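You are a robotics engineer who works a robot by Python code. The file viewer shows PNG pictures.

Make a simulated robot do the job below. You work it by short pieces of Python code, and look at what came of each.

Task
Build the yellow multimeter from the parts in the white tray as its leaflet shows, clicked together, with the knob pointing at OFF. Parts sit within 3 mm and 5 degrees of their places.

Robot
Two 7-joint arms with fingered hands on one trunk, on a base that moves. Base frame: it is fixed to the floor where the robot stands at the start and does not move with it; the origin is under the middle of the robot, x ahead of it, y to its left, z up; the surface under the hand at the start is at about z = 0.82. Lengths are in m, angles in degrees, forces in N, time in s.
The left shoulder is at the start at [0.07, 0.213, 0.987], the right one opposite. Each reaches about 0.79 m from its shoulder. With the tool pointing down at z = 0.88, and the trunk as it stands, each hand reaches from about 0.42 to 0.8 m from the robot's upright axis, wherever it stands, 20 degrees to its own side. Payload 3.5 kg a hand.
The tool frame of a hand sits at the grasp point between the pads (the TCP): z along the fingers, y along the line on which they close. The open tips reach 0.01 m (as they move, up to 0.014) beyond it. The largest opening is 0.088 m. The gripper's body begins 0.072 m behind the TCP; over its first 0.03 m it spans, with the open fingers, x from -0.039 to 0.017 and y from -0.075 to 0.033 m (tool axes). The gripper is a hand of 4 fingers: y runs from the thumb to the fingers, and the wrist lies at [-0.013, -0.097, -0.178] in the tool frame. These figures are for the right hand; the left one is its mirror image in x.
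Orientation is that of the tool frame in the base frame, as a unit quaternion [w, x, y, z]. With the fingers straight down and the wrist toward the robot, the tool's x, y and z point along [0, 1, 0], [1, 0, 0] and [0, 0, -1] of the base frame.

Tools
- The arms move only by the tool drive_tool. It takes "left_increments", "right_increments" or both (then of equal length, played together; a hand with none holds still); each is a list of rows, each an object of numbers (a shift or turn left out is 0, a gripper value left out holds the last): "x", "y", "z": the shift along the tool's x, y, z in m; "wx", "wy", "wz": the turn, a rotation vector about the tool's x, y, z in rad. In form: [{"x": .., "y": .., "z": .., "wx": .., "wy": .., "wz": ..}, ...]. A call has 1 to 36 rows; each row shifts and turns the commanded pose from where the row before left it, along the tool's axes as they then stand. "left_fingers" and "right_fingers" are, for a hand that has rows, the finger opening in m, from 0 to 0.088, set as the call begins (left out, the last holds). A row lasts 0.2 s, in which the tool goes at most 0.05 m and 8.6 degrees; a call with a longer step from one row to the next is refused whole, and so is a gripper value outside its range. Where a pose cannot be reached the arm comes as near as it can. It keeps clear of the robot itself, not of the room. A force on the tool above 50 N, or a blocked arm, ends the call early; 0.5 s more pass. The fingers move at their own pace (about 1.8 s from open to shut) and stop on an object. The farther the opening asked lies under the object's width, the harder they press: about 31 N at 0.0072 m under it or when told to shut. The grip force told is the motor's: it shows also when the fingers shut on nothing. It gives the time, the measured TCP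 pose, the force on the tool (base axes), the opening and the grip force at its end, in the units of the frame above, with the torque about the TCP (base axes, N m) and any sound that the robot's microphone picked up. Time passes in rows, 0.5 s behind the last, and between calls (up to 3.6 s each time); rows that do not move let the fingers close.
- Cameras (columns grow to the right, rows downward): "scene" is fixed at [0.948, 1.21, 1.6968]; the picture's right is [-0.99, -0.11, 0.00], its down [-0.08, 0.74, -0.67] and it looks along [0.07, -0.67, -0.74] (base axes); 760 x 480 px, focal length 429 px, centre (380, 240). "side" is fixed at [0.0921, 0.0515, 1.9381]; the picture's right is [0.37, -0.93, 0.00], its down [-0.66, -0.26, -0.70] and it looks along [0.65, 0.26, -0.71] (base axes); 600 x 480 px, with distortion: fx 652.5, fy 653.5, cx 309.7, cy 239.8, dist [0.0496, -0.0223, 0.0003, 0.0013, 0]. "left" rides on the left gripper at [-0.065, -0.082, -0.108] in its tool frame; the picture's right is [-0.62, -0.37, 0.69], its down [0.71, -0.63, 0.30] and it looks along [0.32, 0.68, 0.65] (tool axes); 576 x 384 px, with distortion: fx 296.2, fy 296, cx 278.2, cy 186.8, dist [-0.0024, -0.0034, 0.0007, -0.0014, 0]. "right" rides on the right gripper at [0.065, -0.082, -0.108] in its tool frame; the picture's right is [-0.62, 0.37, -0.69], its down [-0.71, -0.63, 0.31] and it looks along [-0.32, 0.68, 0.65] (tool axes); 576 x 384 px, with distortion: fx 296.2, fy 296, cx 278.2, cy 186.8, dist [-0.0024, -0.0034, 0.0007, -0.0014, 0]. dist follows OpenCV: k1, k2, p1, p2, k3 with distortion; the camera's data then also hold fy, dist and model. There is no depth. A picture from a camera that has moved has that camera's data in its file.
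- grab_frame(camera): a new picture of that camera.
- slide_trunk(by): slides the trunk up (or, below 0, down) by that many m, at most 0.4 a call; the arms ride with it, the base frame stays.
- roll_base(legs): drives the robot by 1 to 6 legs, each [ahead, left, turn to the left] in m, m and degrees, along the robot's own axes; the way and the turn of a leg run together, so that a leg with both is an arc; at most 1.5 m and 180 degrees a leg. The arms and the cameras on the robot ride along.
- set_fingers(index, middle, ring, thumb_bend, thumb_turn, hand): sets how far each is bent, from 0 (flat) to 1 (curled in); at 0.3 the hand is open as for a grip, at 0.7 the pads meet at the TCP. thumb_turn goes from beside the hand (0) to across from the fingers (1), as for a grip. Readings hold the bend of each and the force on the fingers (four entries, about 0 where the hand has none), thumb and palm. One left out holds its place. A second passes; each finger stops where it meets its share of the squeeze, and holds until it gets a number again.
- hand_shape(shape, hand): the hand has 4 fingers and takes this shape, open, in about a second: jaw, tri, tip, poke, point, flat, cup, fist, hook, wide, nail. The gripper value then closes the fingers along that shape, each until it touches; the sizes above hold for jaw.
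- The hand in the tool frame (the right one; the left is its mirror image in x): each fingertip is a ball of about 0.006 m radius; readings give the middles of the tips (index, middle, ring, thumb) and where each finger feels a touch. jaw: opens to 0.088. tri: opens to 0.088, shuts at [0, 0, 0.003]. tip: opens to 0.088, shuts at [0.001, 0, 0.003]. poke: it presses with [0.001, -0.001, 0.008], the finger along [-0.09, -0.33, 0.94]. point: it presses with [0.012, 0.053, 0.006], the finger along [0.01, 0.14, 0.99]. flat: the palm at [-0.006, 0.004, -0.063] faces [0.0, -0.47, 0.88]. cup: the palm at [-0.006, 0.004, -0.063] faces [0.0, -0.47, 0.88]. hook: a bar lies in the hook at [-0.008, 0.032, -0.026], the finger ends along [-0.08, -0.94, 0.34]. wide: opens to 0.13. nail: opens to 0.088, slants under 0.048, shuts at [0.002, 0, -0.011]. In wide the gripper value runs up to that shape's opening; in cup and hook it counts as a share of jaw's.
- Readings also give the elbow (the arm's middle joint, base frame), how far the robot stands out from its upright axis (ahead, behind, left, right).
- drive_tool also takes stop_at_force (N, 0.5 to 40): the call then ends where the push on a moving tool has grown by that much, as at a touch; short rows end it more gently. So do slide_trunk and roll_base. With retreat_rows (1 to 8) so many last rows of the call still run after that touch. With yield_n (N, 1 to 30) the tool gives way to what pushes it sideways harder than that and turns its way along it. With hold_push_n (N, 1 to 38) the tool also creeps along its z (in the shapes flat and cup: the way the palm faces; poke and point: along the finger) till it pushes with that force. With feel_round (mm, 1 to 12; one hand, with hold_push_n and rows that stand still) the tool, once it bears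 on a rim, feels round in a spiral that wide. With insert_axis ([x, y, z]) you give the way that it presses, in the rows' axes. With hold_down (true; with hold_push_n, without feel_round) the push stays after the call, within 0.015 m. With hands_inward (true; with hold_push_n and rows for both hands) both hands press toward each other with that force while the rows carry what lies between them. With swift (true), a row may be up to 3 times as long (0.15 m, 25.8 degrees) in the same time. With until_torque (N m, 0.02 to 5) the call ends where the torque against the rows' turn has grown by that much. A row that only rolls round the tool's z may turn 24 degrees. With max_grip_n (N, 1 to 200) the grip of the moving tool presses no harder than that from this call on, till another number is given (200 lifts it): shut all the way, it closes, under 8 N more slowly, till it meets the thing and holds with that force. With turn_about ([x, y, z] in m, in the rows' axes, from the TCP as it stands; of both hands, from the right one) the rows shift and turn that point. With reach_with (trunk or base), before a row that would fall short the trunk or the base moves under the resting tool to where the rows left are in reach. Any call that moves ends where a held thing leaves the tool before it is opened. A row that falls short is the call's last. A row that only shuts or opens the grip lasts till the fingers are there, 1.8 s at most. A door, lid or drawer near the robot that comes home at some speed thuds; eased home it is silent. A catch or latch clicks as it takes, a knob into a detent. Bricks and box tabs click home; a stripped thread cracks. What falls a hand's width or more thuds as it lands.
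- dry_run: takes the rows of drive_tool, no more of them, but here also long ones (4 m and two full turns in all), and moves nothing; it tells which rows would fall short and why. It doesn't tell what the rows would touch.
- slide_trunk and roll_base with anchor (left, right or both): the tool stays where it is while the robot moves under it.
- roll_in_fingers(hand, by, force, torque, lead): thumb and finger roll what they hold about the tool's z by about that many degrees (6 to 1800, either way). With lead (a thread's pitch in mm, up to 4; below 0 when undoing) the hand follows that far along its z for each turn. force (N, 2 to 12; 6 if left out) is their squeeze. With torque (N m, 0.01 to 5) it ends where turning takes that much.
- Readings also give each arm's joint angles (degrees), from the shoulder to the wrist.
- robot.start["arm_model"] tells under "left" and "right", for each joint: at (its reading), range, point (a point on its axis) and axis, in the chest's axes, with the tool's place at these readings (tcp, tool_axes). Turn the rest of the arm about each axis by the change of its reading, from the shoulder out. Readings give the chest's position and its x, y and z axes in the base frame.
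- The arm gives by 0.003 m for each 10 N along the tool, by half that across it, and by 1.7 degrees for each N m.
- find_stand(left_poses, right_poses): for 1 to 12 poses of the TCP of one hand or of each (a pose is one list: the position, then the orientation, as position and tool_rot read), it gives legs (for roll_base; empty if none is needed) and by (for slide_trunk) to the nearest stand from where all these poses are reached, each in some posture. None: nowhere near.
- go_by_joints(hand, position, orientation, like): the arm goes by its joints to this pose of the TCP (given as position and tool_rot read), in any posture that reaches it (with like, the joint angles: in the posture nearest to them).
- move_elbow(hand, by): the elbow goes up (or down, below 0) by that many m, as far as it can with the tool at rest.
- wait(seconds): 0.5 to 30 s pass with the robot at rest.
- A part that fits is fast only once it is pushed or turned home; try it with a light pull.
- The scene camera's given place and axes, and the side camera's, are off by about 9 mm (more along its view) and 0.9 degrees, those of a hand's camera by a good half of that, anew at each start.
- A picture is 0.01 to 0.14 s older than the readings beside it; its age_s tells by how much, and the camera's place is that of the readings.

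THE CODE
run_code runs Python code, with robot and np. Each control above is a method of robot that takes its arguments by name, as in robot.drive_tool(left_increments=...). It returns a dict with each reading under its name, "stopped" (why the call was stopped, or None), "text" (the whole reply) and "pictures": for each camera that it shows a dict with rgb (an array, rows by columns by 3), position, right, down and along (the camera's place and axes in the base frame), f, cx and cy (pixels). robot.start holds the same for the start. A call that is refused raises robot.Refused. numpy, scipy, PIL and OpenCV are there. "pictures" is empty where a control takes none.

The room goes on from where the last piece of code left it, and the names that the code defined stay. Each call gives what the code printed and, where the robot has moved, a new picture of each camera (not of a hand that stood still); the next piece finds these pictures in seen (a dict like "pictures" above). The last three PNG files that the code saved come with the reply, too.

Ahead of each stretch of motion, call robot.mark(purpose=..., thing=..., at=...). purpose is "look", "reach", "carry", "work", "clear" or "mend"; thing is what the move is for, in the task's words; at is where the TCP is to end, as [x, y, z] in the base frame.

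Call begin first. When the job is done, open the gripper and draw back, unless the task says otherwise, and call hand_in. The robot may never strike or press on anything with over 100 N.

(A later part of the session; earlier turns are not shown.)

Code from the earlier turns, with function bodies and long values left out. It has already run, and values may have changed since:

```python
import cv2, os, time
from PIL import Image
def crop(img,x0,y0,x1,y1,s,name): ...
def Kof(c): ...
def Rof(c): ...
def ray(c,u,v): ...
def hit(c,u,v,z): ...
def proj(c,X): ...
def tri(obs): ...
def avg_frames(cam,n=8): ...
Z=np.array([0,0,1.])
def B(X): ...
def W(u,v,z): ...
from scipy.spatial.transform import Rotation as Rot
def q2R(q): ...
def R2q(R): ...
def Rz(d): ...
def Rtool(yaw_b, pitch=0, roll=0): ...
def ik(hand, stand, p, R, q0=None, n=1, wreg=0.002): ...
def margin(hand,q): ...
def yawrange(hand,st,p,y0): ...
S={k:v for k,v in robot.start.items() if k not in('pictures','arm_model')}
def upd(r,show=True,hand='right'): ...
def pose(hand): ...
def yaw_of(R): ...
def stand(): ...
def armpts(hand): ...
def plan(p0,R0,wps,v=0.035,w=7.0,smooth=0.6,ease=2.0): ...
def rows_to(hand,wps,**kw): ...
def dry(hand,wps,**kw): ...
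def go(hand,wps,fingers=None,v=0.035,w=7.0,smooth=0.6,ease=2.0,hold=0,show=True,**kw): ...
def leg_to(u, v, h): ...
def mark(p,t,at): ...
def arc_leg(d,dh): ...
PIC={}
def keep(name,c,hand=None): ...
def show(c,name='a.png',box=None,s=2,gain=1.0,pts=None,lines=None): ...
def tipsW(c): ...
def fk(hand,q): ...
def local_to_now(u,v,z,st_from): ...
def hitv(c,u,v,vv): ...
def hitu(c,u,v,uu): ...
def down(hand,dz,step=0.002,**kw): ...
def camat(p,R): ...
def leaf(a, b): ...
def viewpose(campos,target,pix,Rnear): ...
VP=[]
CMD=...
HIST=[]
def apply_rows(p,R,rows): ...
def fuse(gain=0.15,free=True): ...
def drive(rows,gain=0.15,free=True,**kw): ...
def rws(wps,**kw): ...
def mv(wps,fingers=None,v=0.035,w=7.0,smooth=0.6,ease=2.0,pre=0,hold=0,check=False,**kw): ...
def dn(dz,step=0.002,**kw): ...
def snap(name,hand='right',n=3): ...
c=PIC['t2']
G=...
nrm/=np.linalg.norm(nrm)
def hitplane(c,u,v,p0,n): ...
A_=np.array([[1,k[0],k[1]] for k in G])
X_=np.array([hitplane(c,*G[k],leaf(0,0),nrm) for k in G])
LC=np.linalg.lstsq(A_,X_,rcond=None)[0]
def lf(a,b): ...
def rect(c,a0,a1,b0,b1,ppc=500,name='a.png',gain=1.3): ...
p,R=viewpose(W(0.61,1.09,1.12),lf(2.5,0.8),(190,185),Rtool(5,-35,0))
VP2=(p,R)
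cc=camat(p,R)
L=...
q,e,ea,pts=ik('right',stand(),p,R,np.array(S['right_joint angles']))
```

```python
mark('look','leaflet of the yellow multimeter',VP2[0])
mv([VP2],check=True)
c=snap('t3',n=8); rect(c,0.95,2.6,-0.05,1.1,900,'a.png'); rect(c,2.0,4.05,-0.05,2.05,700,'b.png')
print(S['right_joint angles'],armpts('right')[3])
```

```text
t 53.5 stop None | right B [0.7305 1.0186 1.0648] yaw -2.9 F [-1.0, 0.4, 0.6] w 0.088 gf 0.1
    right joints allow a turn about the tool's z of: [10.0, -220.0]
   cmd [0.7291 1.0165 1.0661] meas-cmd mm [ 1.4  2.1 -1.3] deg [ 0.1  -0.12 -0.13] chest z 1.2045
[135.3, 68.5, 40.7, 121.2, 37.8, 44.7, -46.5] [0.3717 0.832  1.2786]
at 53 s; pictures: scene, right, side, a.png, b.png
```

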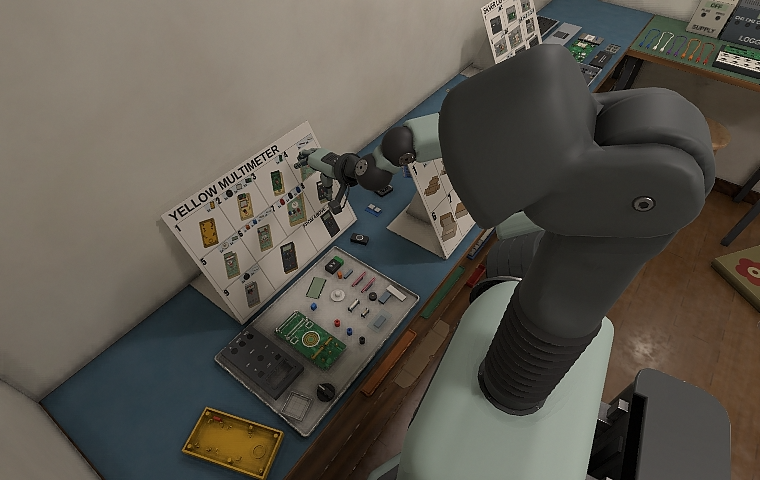

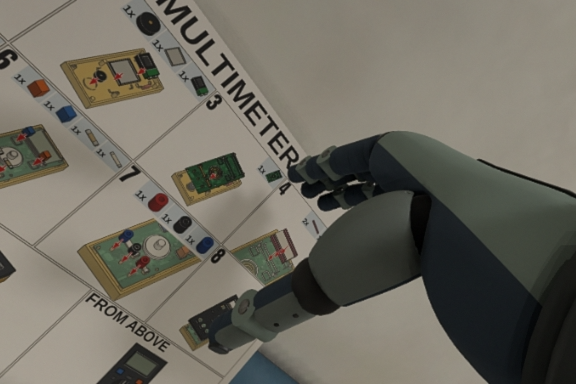

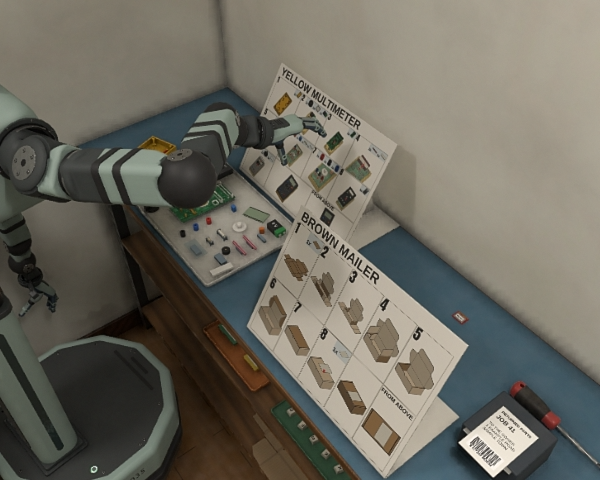

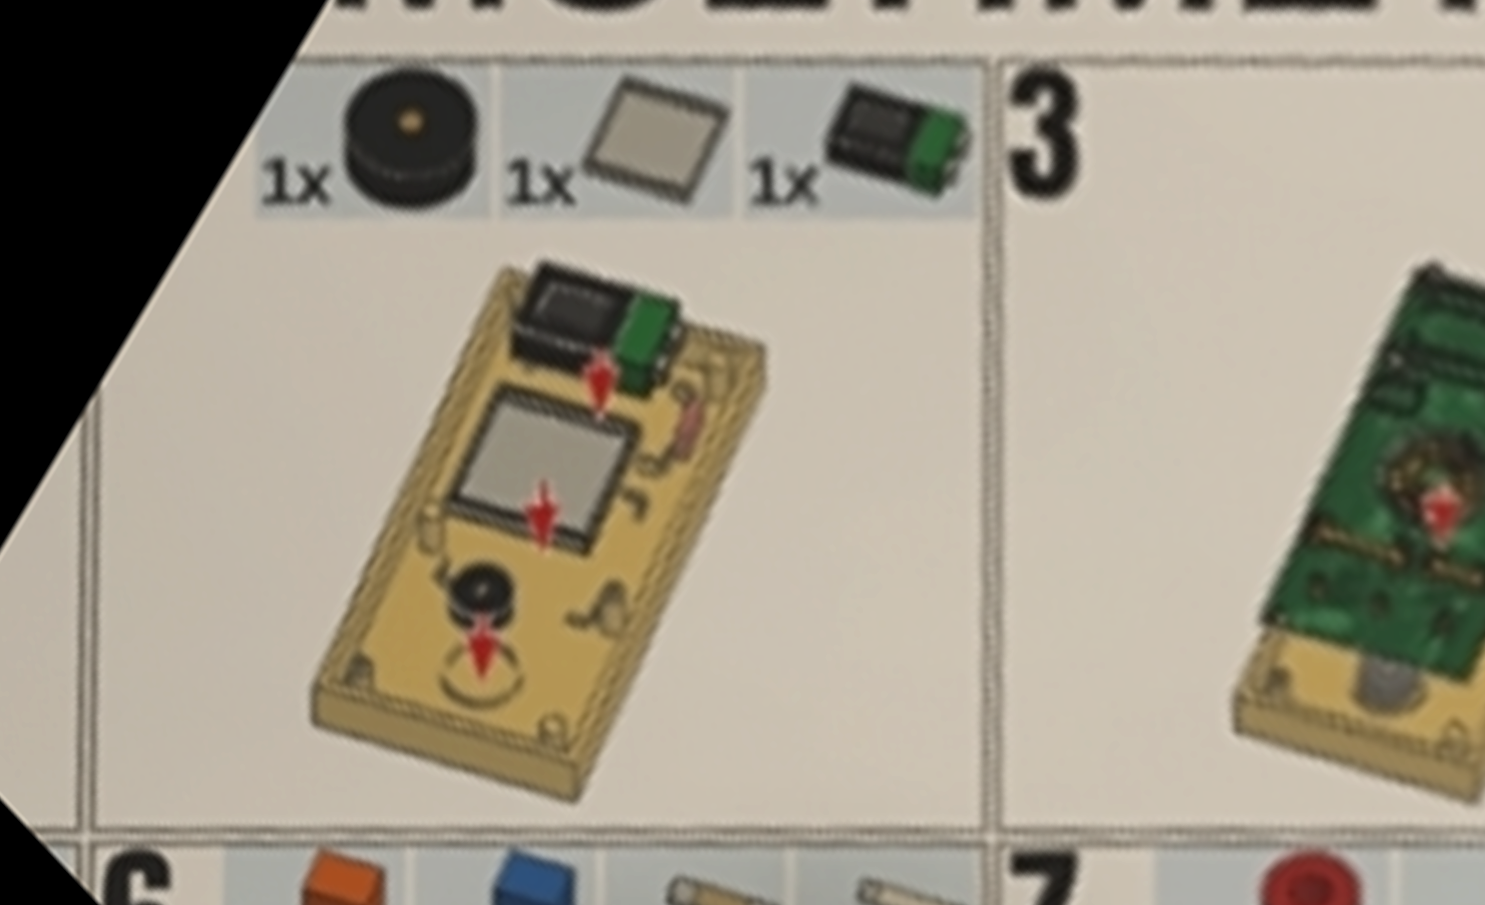

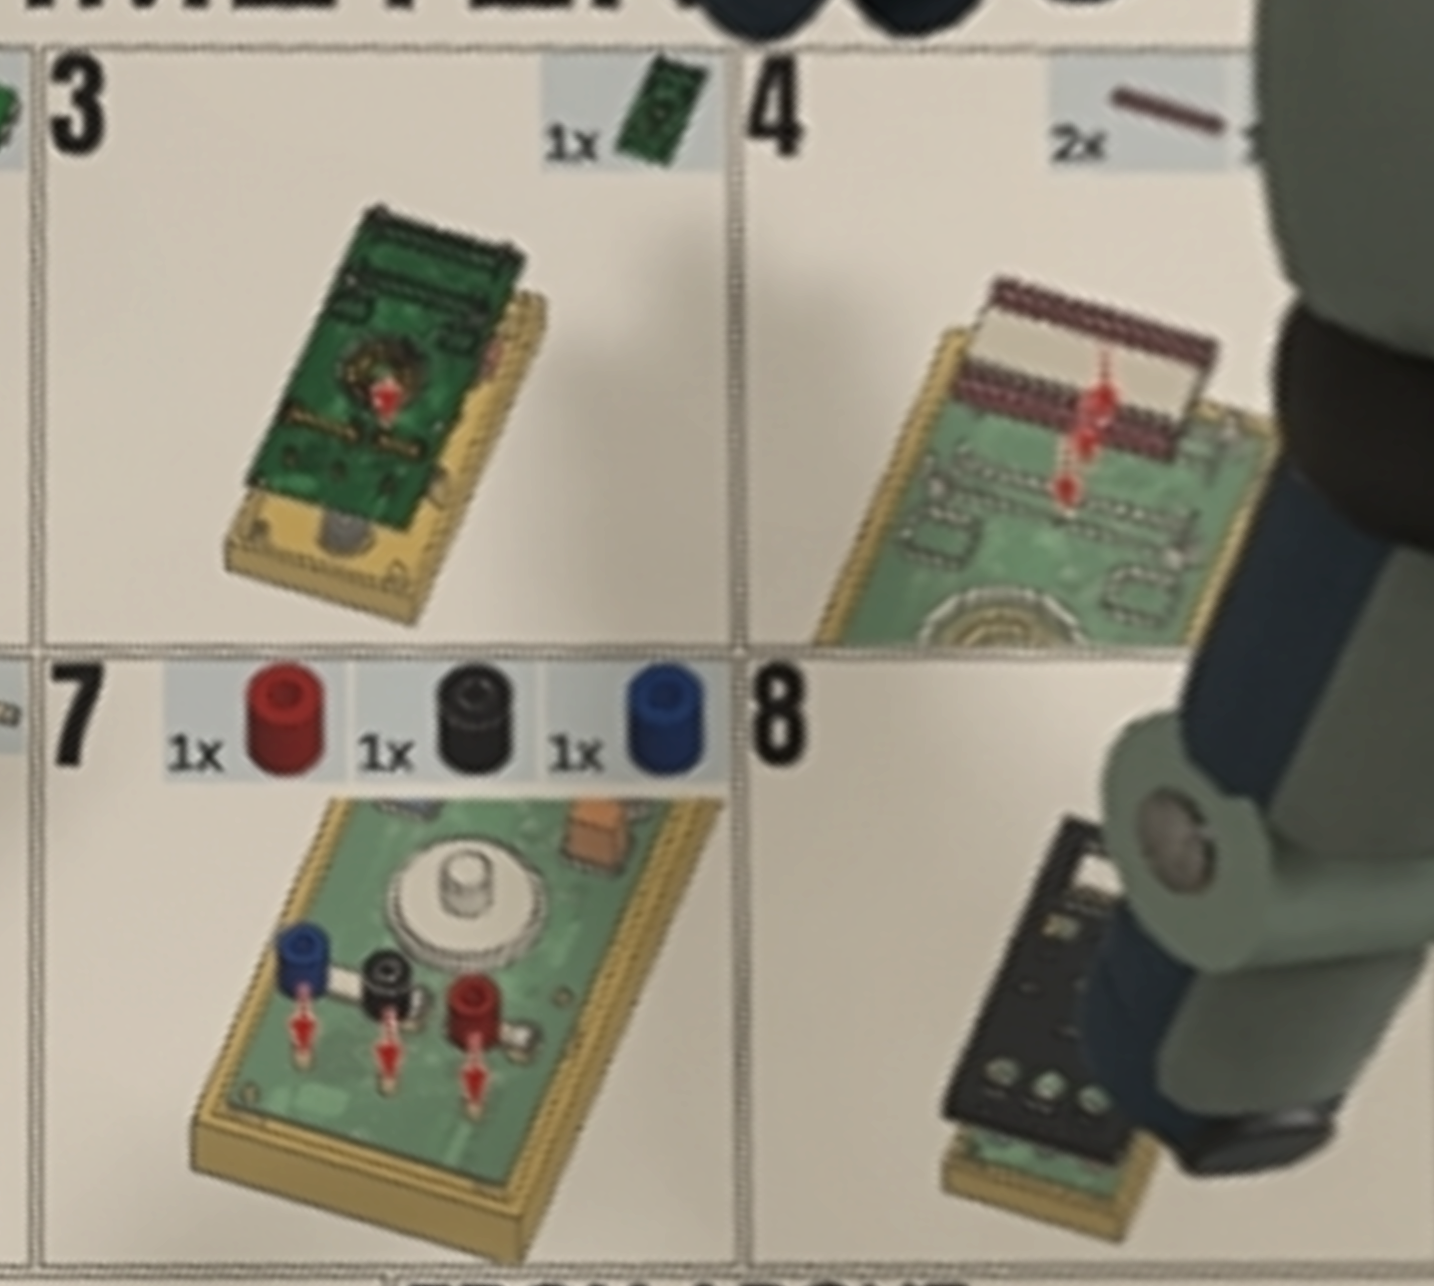

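```python
mark('reach','buzzer',W(0.535,1.05,0.835))
mv([(W(0.605,1.045,0.93),Rtool(15))],check=True)
upd(robot.hand_shape(shape='tip',hand='right')); fuse()
print(S['right_fingertips'],S['right_bend'])
c=snap('t4',n=4); show(c,'a.png',s=2.5,gain=1.3)
print(S['right_joint angles'],armpts('right')[3])
```

```text
t 55.5 stop None | right B [0.6047 1.0453 0.928 ] yaw 15.1 F [-0.6, -0.1, 0.0] w 0.088 gf 0.1
    right joints allow a turn about the tool's z of: [240.0, -200.0]
   cmd [0.605 1.045 0.93 ] meas-cmd mm [-0.3  0.3 -2. ] deg [ 0.42 -0.17  0.05] chest z 1.2045
t 56.4 stop None | right B [0.6052 1.0453 0.9282] yaw 15.1 F [0.4, 0.2, -0.4] w 0.0879 gf 0.0
   cmd [0.605  1.045  0.9297] meas-cmd mm [ 0.2  0.3 -1.5] deg [ 0.25 -0.1   0.04] chest z 1.2045
[[0.0009, 0.049, 0.0021], [-0.0071, -0.003, -0.0377], [-0.0215, -0.0059, -0.0426], [0.0, -0.0497, 0.0012]] [0.3, 0.92, 0.93, 0.33, 0.97]
[131.2, 75.0, 32.3, 127.8, 39.4, 25.5, -57.1] [0.3545 0.8158 1.2463]
at 56 s; pictures: scene, right, side, a.png
```

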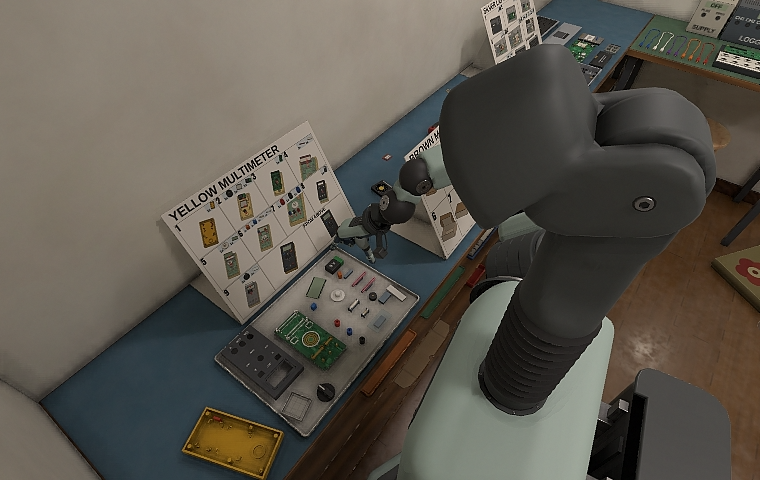

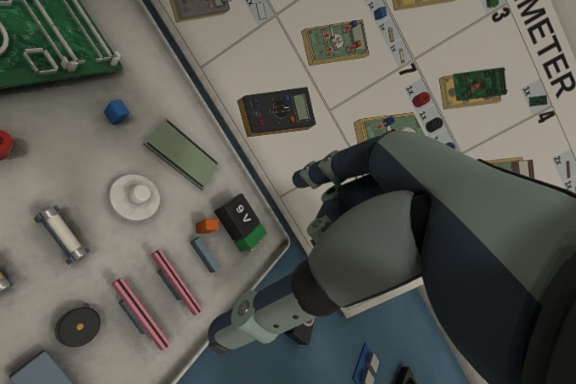

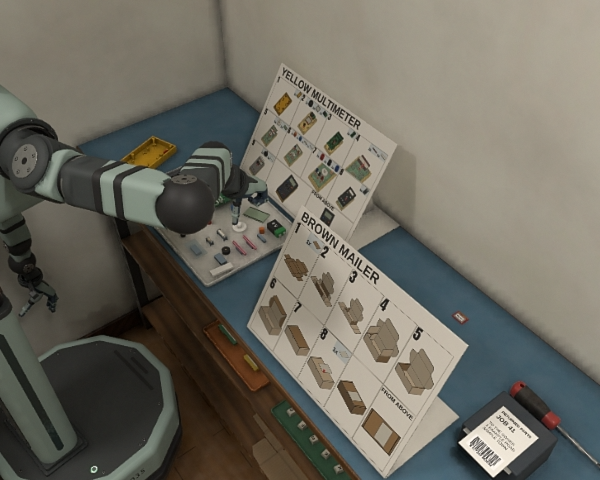

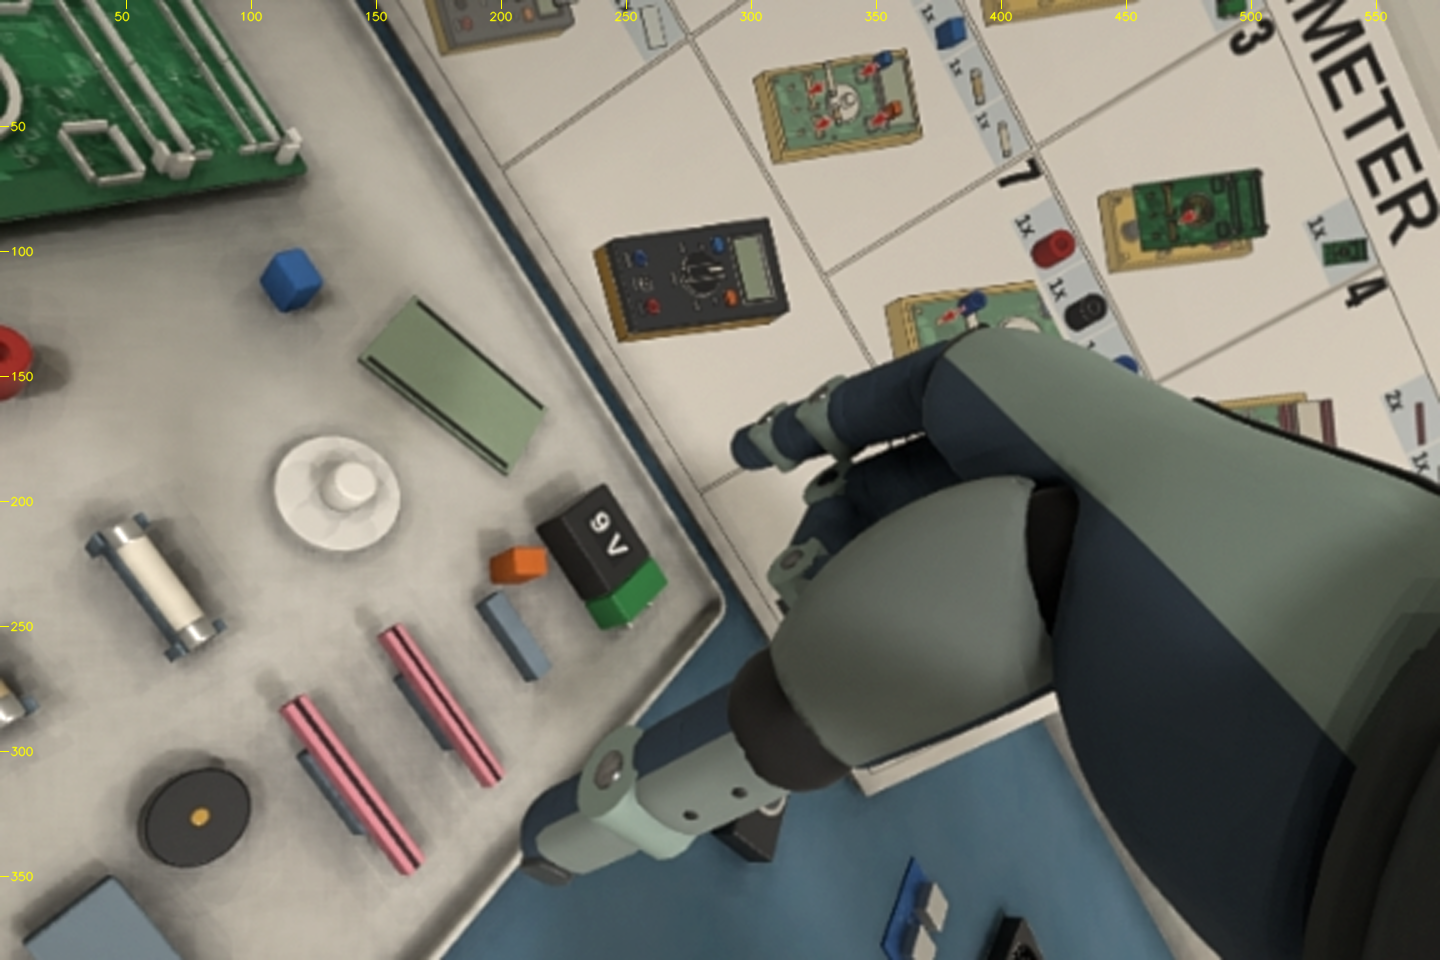

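```python
show(PIC['s2'],'a.png',(25,80,270,240),6,1.8)
show(PIC['s1'],'b.png',(0,100,290,384),4.5,1.5)
show(PIC['t1'],'c.png',(0,0,260,384),4,1.5)
```

```text
at 56 s; pictures: a.png, b.png, c.png
```

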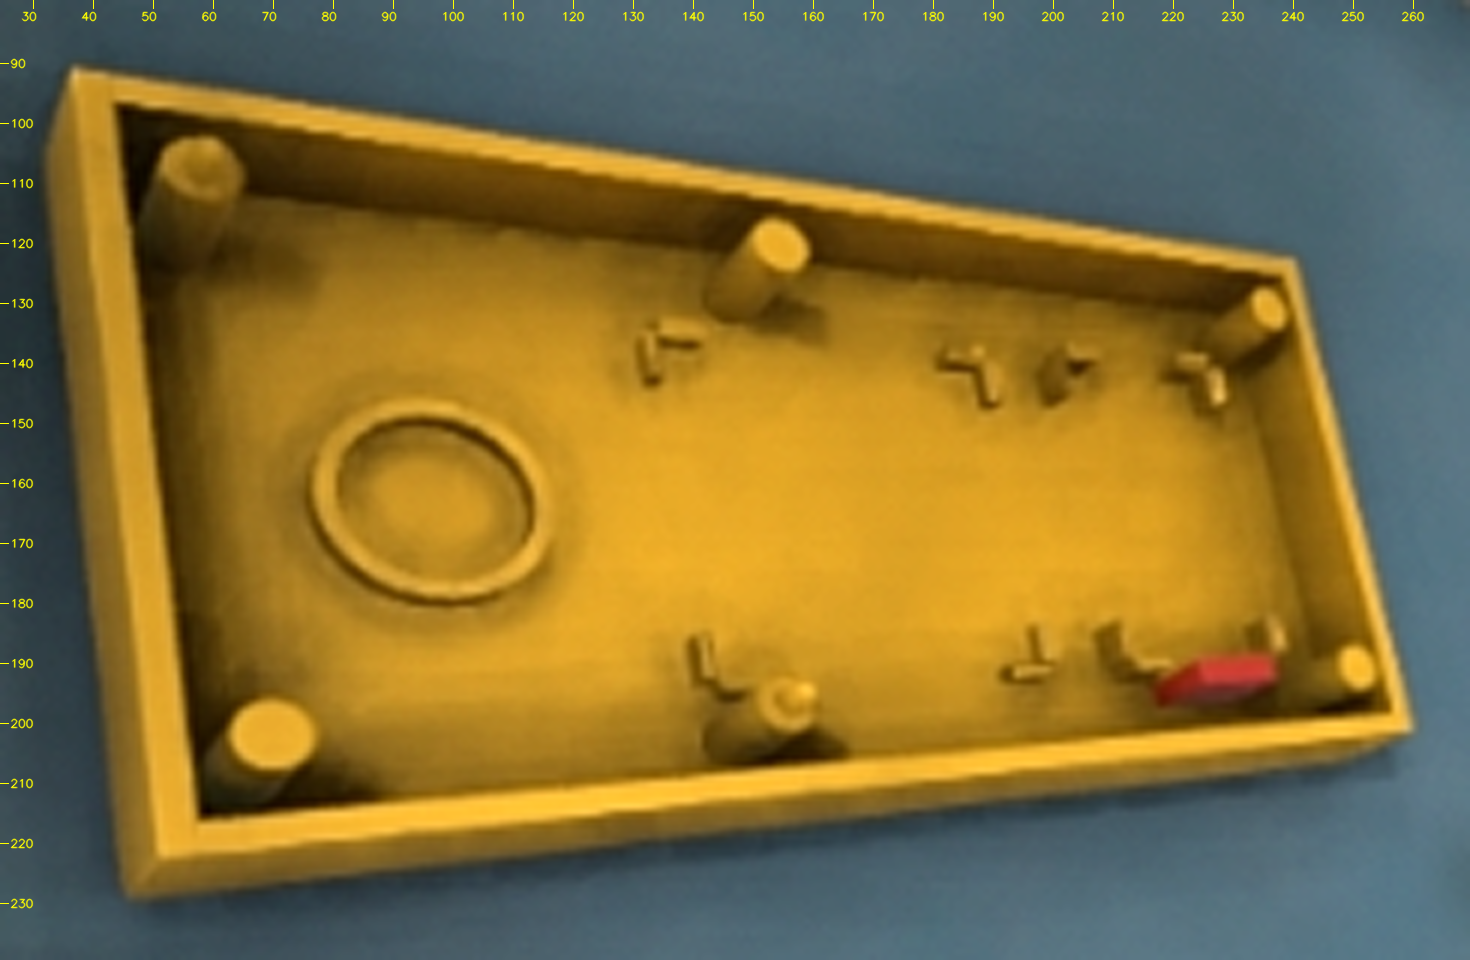

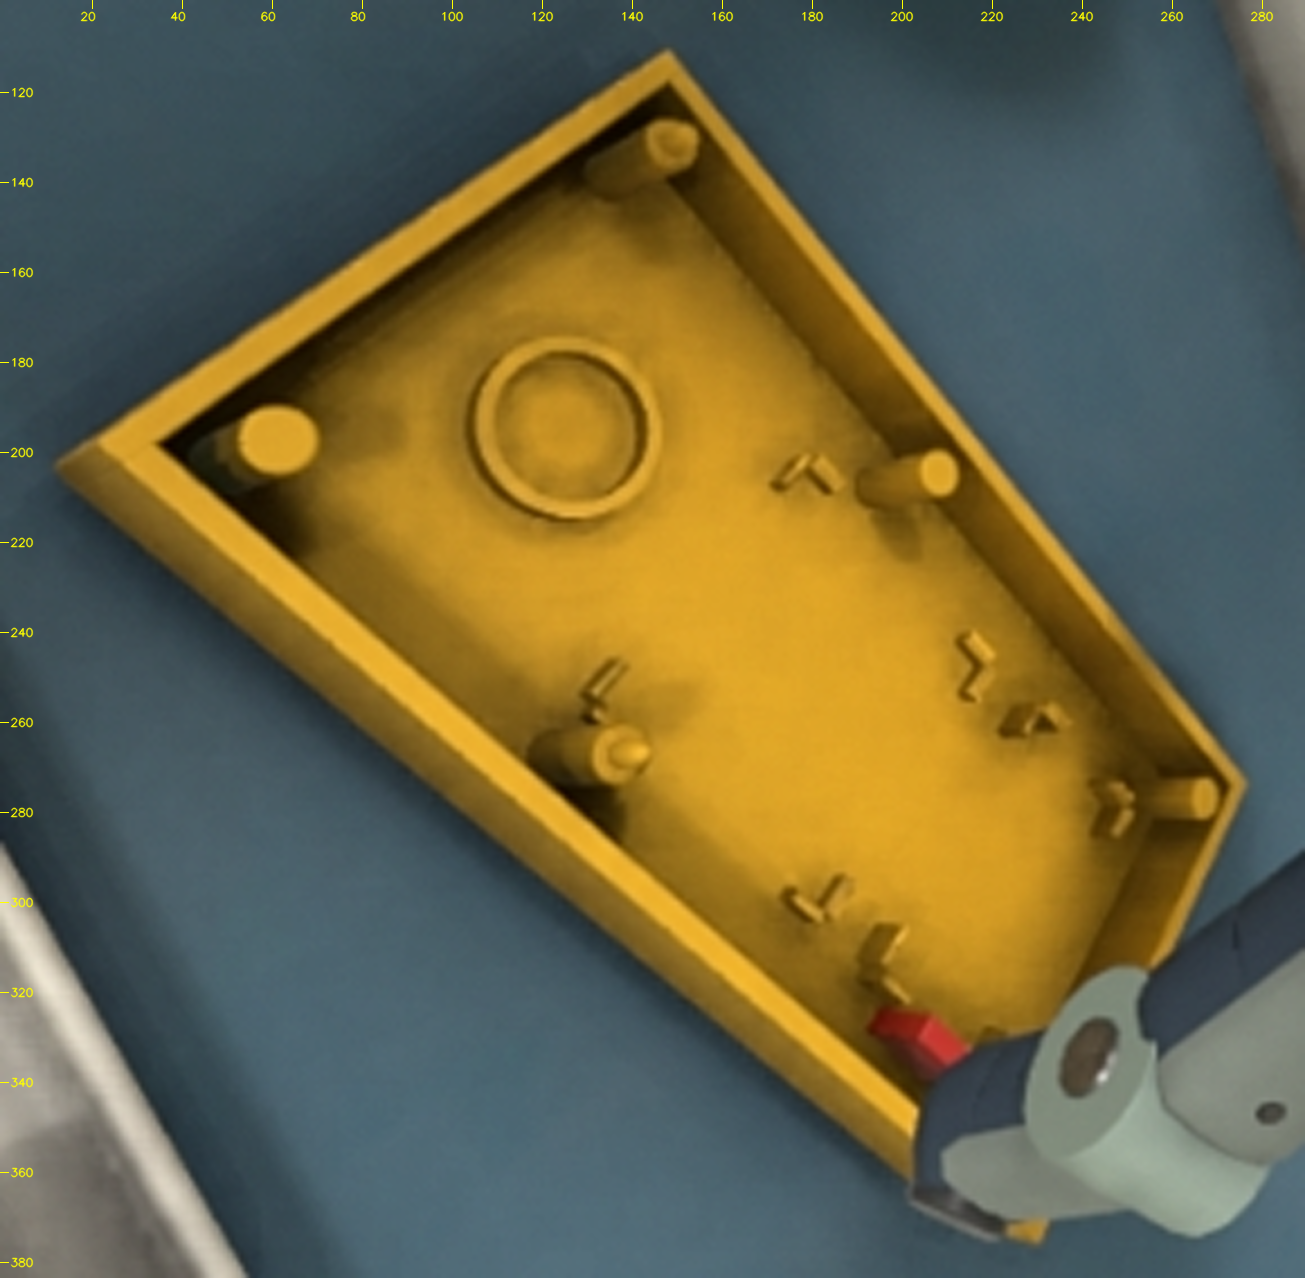

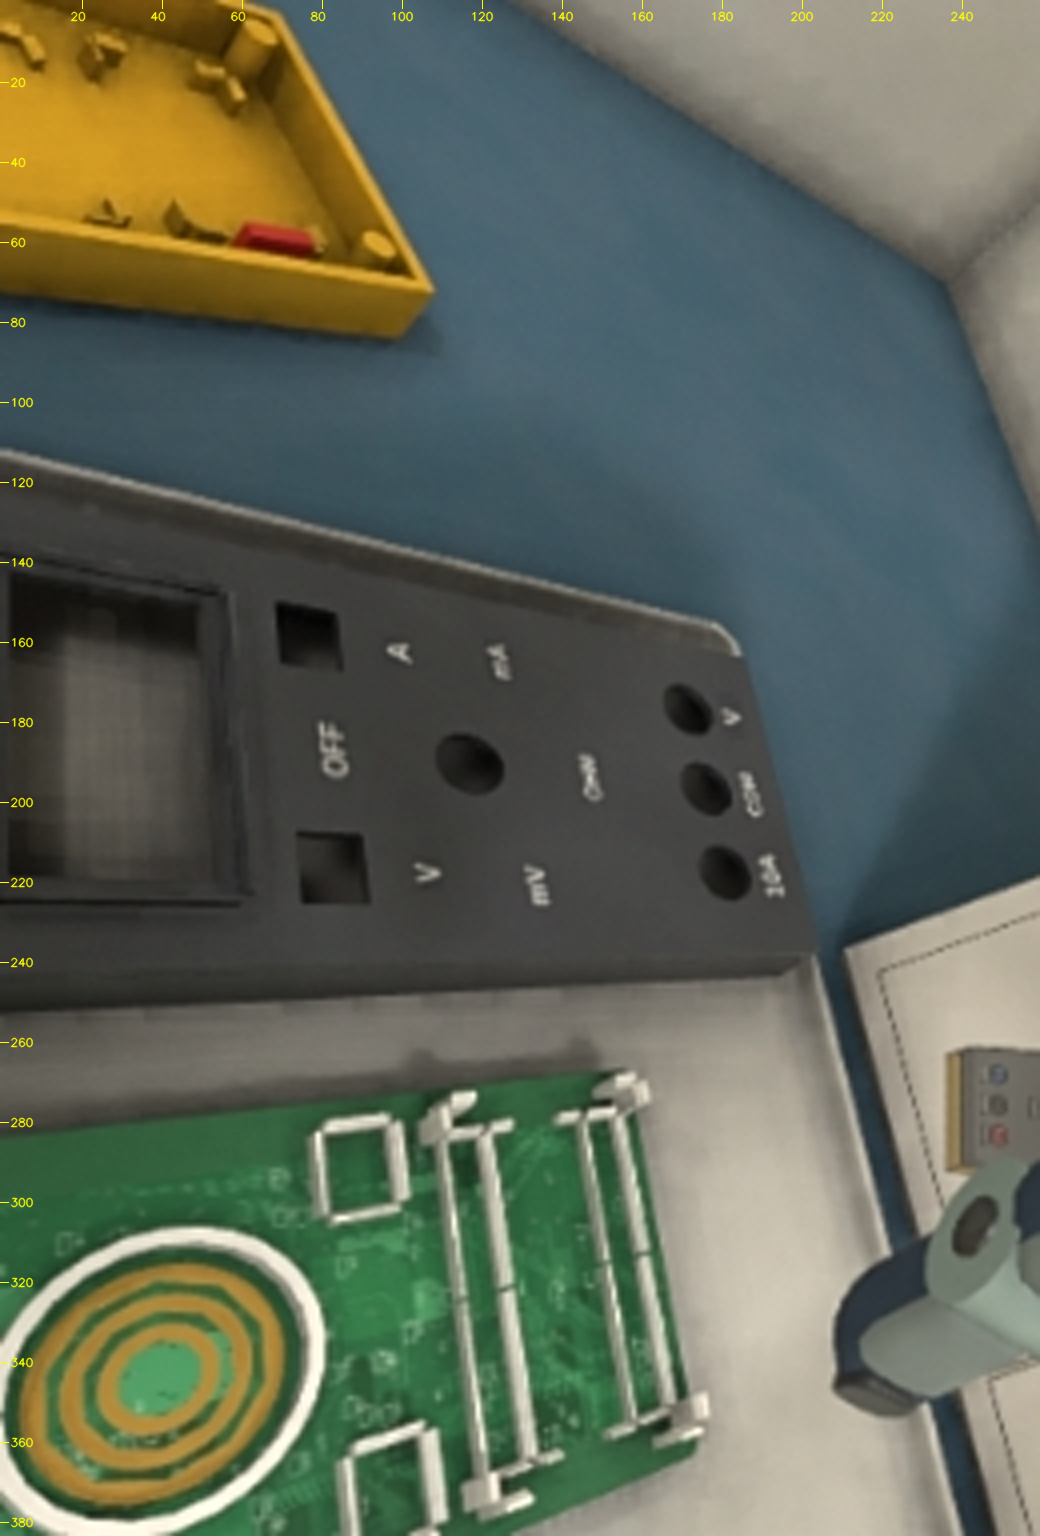

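```python
offs=np.array([c['tR'].T@(np.array(c['position'])-c['tp']) for k,c in PIC.items() if c.get('hand')=='right'])
rots=Rot.from_matrix(np.array([c['tR'].T@Rof(c) for k,c in PIC.items() if c.get('hand')=='right']))
NM_t=offs.mean(0); NM_R=rots.mean().as_matrix()
print(len(offs),NM_t,offs.std(0),np.degrees((rots*rots.mean().inv()).as_rotvec().std(0)))
KK=dict(f=296.2,fy=296.0,cx=278.2,cy=186.8,dist=np.array([-0.0024,-0.0034,0.0007,-0.0014,0.]))
def rv(v): return cv2.Rodrigues(np.asarray(v,float))[0]
def prj(cpos,cR,X):
    pc=(np.atleast_2d(X)-cpos)@cR; x=pc[:,0]/pc[:,2]; y=pc[:,1]/pc[:,2]; r2=x*x+y*y
    k1,k2,p1,p2,_=KK['dist']; g=1+k1*r2+k2*r2*r2
    return np.stack([KK['f']*(x*g+2*p1*x*y+p2*(r2+2*x*x))+KK['cx'],KK['fy']*(y*g+p1*(r2+2*y*y)+2*p2*x*y)+KK['cy']],1)
def toolprior(c):
    Rc=Rot.from_matrix(Rof(c)).as_matrix()@NM_R.T
    Rs=[c['tR'],Rc]+([c['cR']] if 'cR' in c else [])
    R=Rot.from_matrix(np.array(Rs)).mean().as_matrix()
    ps=[c['tp'],np.array(c['position'])-R@NM_t]
    return np.mean(ps,0),R
# automatic matches on the leaflet through straightened pictures
def rectimg(c,a0,a1,b0,b1,ppc):
    aa,bb=np.meshgrid(a0+np.arange(int((a1-a0)*ppc))/ppc,b0+np.arange(int((b1-b0)*ppc))/ppc)
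    uv=proj(c,lf(aa,bb).reshape(-1,3)).reshape(*aa.shape,2).astype(np.float32)
    g=cv2.cvtColor(np.asarray(c['rgb']),cv2.COLOR_RGB2GRAY).astype(np.float32)
    ok=(uv[...,0]>1)&(uv[...,0]<574)&(uv[...,1]>1)&(uv[...,1]<382)
    return cv2.remap(g,uv[...,0],uv[...,1],cv2.INTER_CUBIC),ok,uv
names=['t1','t2','t3','t4']; RI={n:rectimg(PIC[n],-0.2,4.2,-0.4,3.2,150) for n in names}
OBS={}
cands=[(a,b) for a in np.arange(0,4.01,0.5) for b in np.arange(0,3.01,0.5)]
for a,b in cands:
    x=int(round((a+0.2)*150));y=int(round((b+0.4)*150));h=22;m=14
    if x-h-m<0 or y-h-m<0: continue
    for ref in ['t2','t3','t4']:
        im,ok,uv=RI[ref]
        if not ok[y-h:y+h+1,x-h:x+h+1].all(): continue
        T=im[y-h:y+h+1,x-h:x+h+1]
        if T.shape!=(45,45) or np.median(T)<60 or T.std()<6: continue
        ev=cv2.cornerEigenValsAndVecs(T,41,3)[22,22]
        if min(ev[0],ev[1])<0.15*max(ev[0],ev[1]): continue
        o={ref:uv[y,x].astype(float)}
        for n in names:
            if n==ref: continue
            im2,ok2,uv2=RI[n]; Wn=im2[y-h-m:y+h+m+1,x-h-m:x+h+m+1]
            if Wn.shape!=(73,73) or not ok2[y-h-4:y+h+5,x-h-4:x+h+5].all(): continue
            r=cv2.matchTemplate(Wn,T,cv2.TM_CCOEFF_NORMED); j,i=np.unravel_index(r.argmax(),r.shape)
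            if r.max()<0.86 or min(i,j)==0 or max(i,j)==2*m: continue
            di=.5*(r[j,i-1]-r[j,i+1])/(r[j,i-1]-2*r[j,i]+r[j,i+1]);dj=.5*(r[j-1,i]-r[j+1,i])/(r[j-1,i]-2*r[j,i]+r[j+1,i])
            o[n]=cv2.getRectSubPix(np.ascontiguousarray(uv2[...,0]),(1,1),(x+i-m+di,y+j-m+dj))[0,0],cv2.getRectSubPix(np.ascontiguousarray(uv2[...,1]),(1,1),(x+i-m+di,y+j-m+dj))[0,0]
        if len(o)>1: OBS['L%.1f_%.1f'%(a,b)]=o; break
print(len(OBS),{k:list(v) for k,v in OBS.items()})
show(PIC['t4'],'a.png',(0,0,150,130),8,1.5)
show(PIC['r10'],'b.png',(50,50,360,384),4,1.8)
show(PIC['r4'],'c.png',(50,50,360,384),4,1.6)
```

```text
18 [ 0.064  -0.0827 -0.1079] [0.0008 0.001  0.0006] [0.0936 0.097  0.0751]
10 {'L1.5_1.0': ['t2', 't3'], 'L1.5_1.5': ['t2', 't1', 't4'], 'L1.5_2.0': ['t2', 't4'], 'L2.0_1.0': ['t2', 't3', 't4'], 'L2.0_2.0': ['t2', 't4'], 'L2.0_2.5': ['t4', 't2'], 'L2.5_0.0': ['t3', 't4'], 'L2.5_1.0': ['t3', 't4'], 'L3.5_0.5': ['t3', 't2'], 'L3.5_1.0': ['t2', 't3']}
at 56 s; pictures: a.png, b.png, c.png
```

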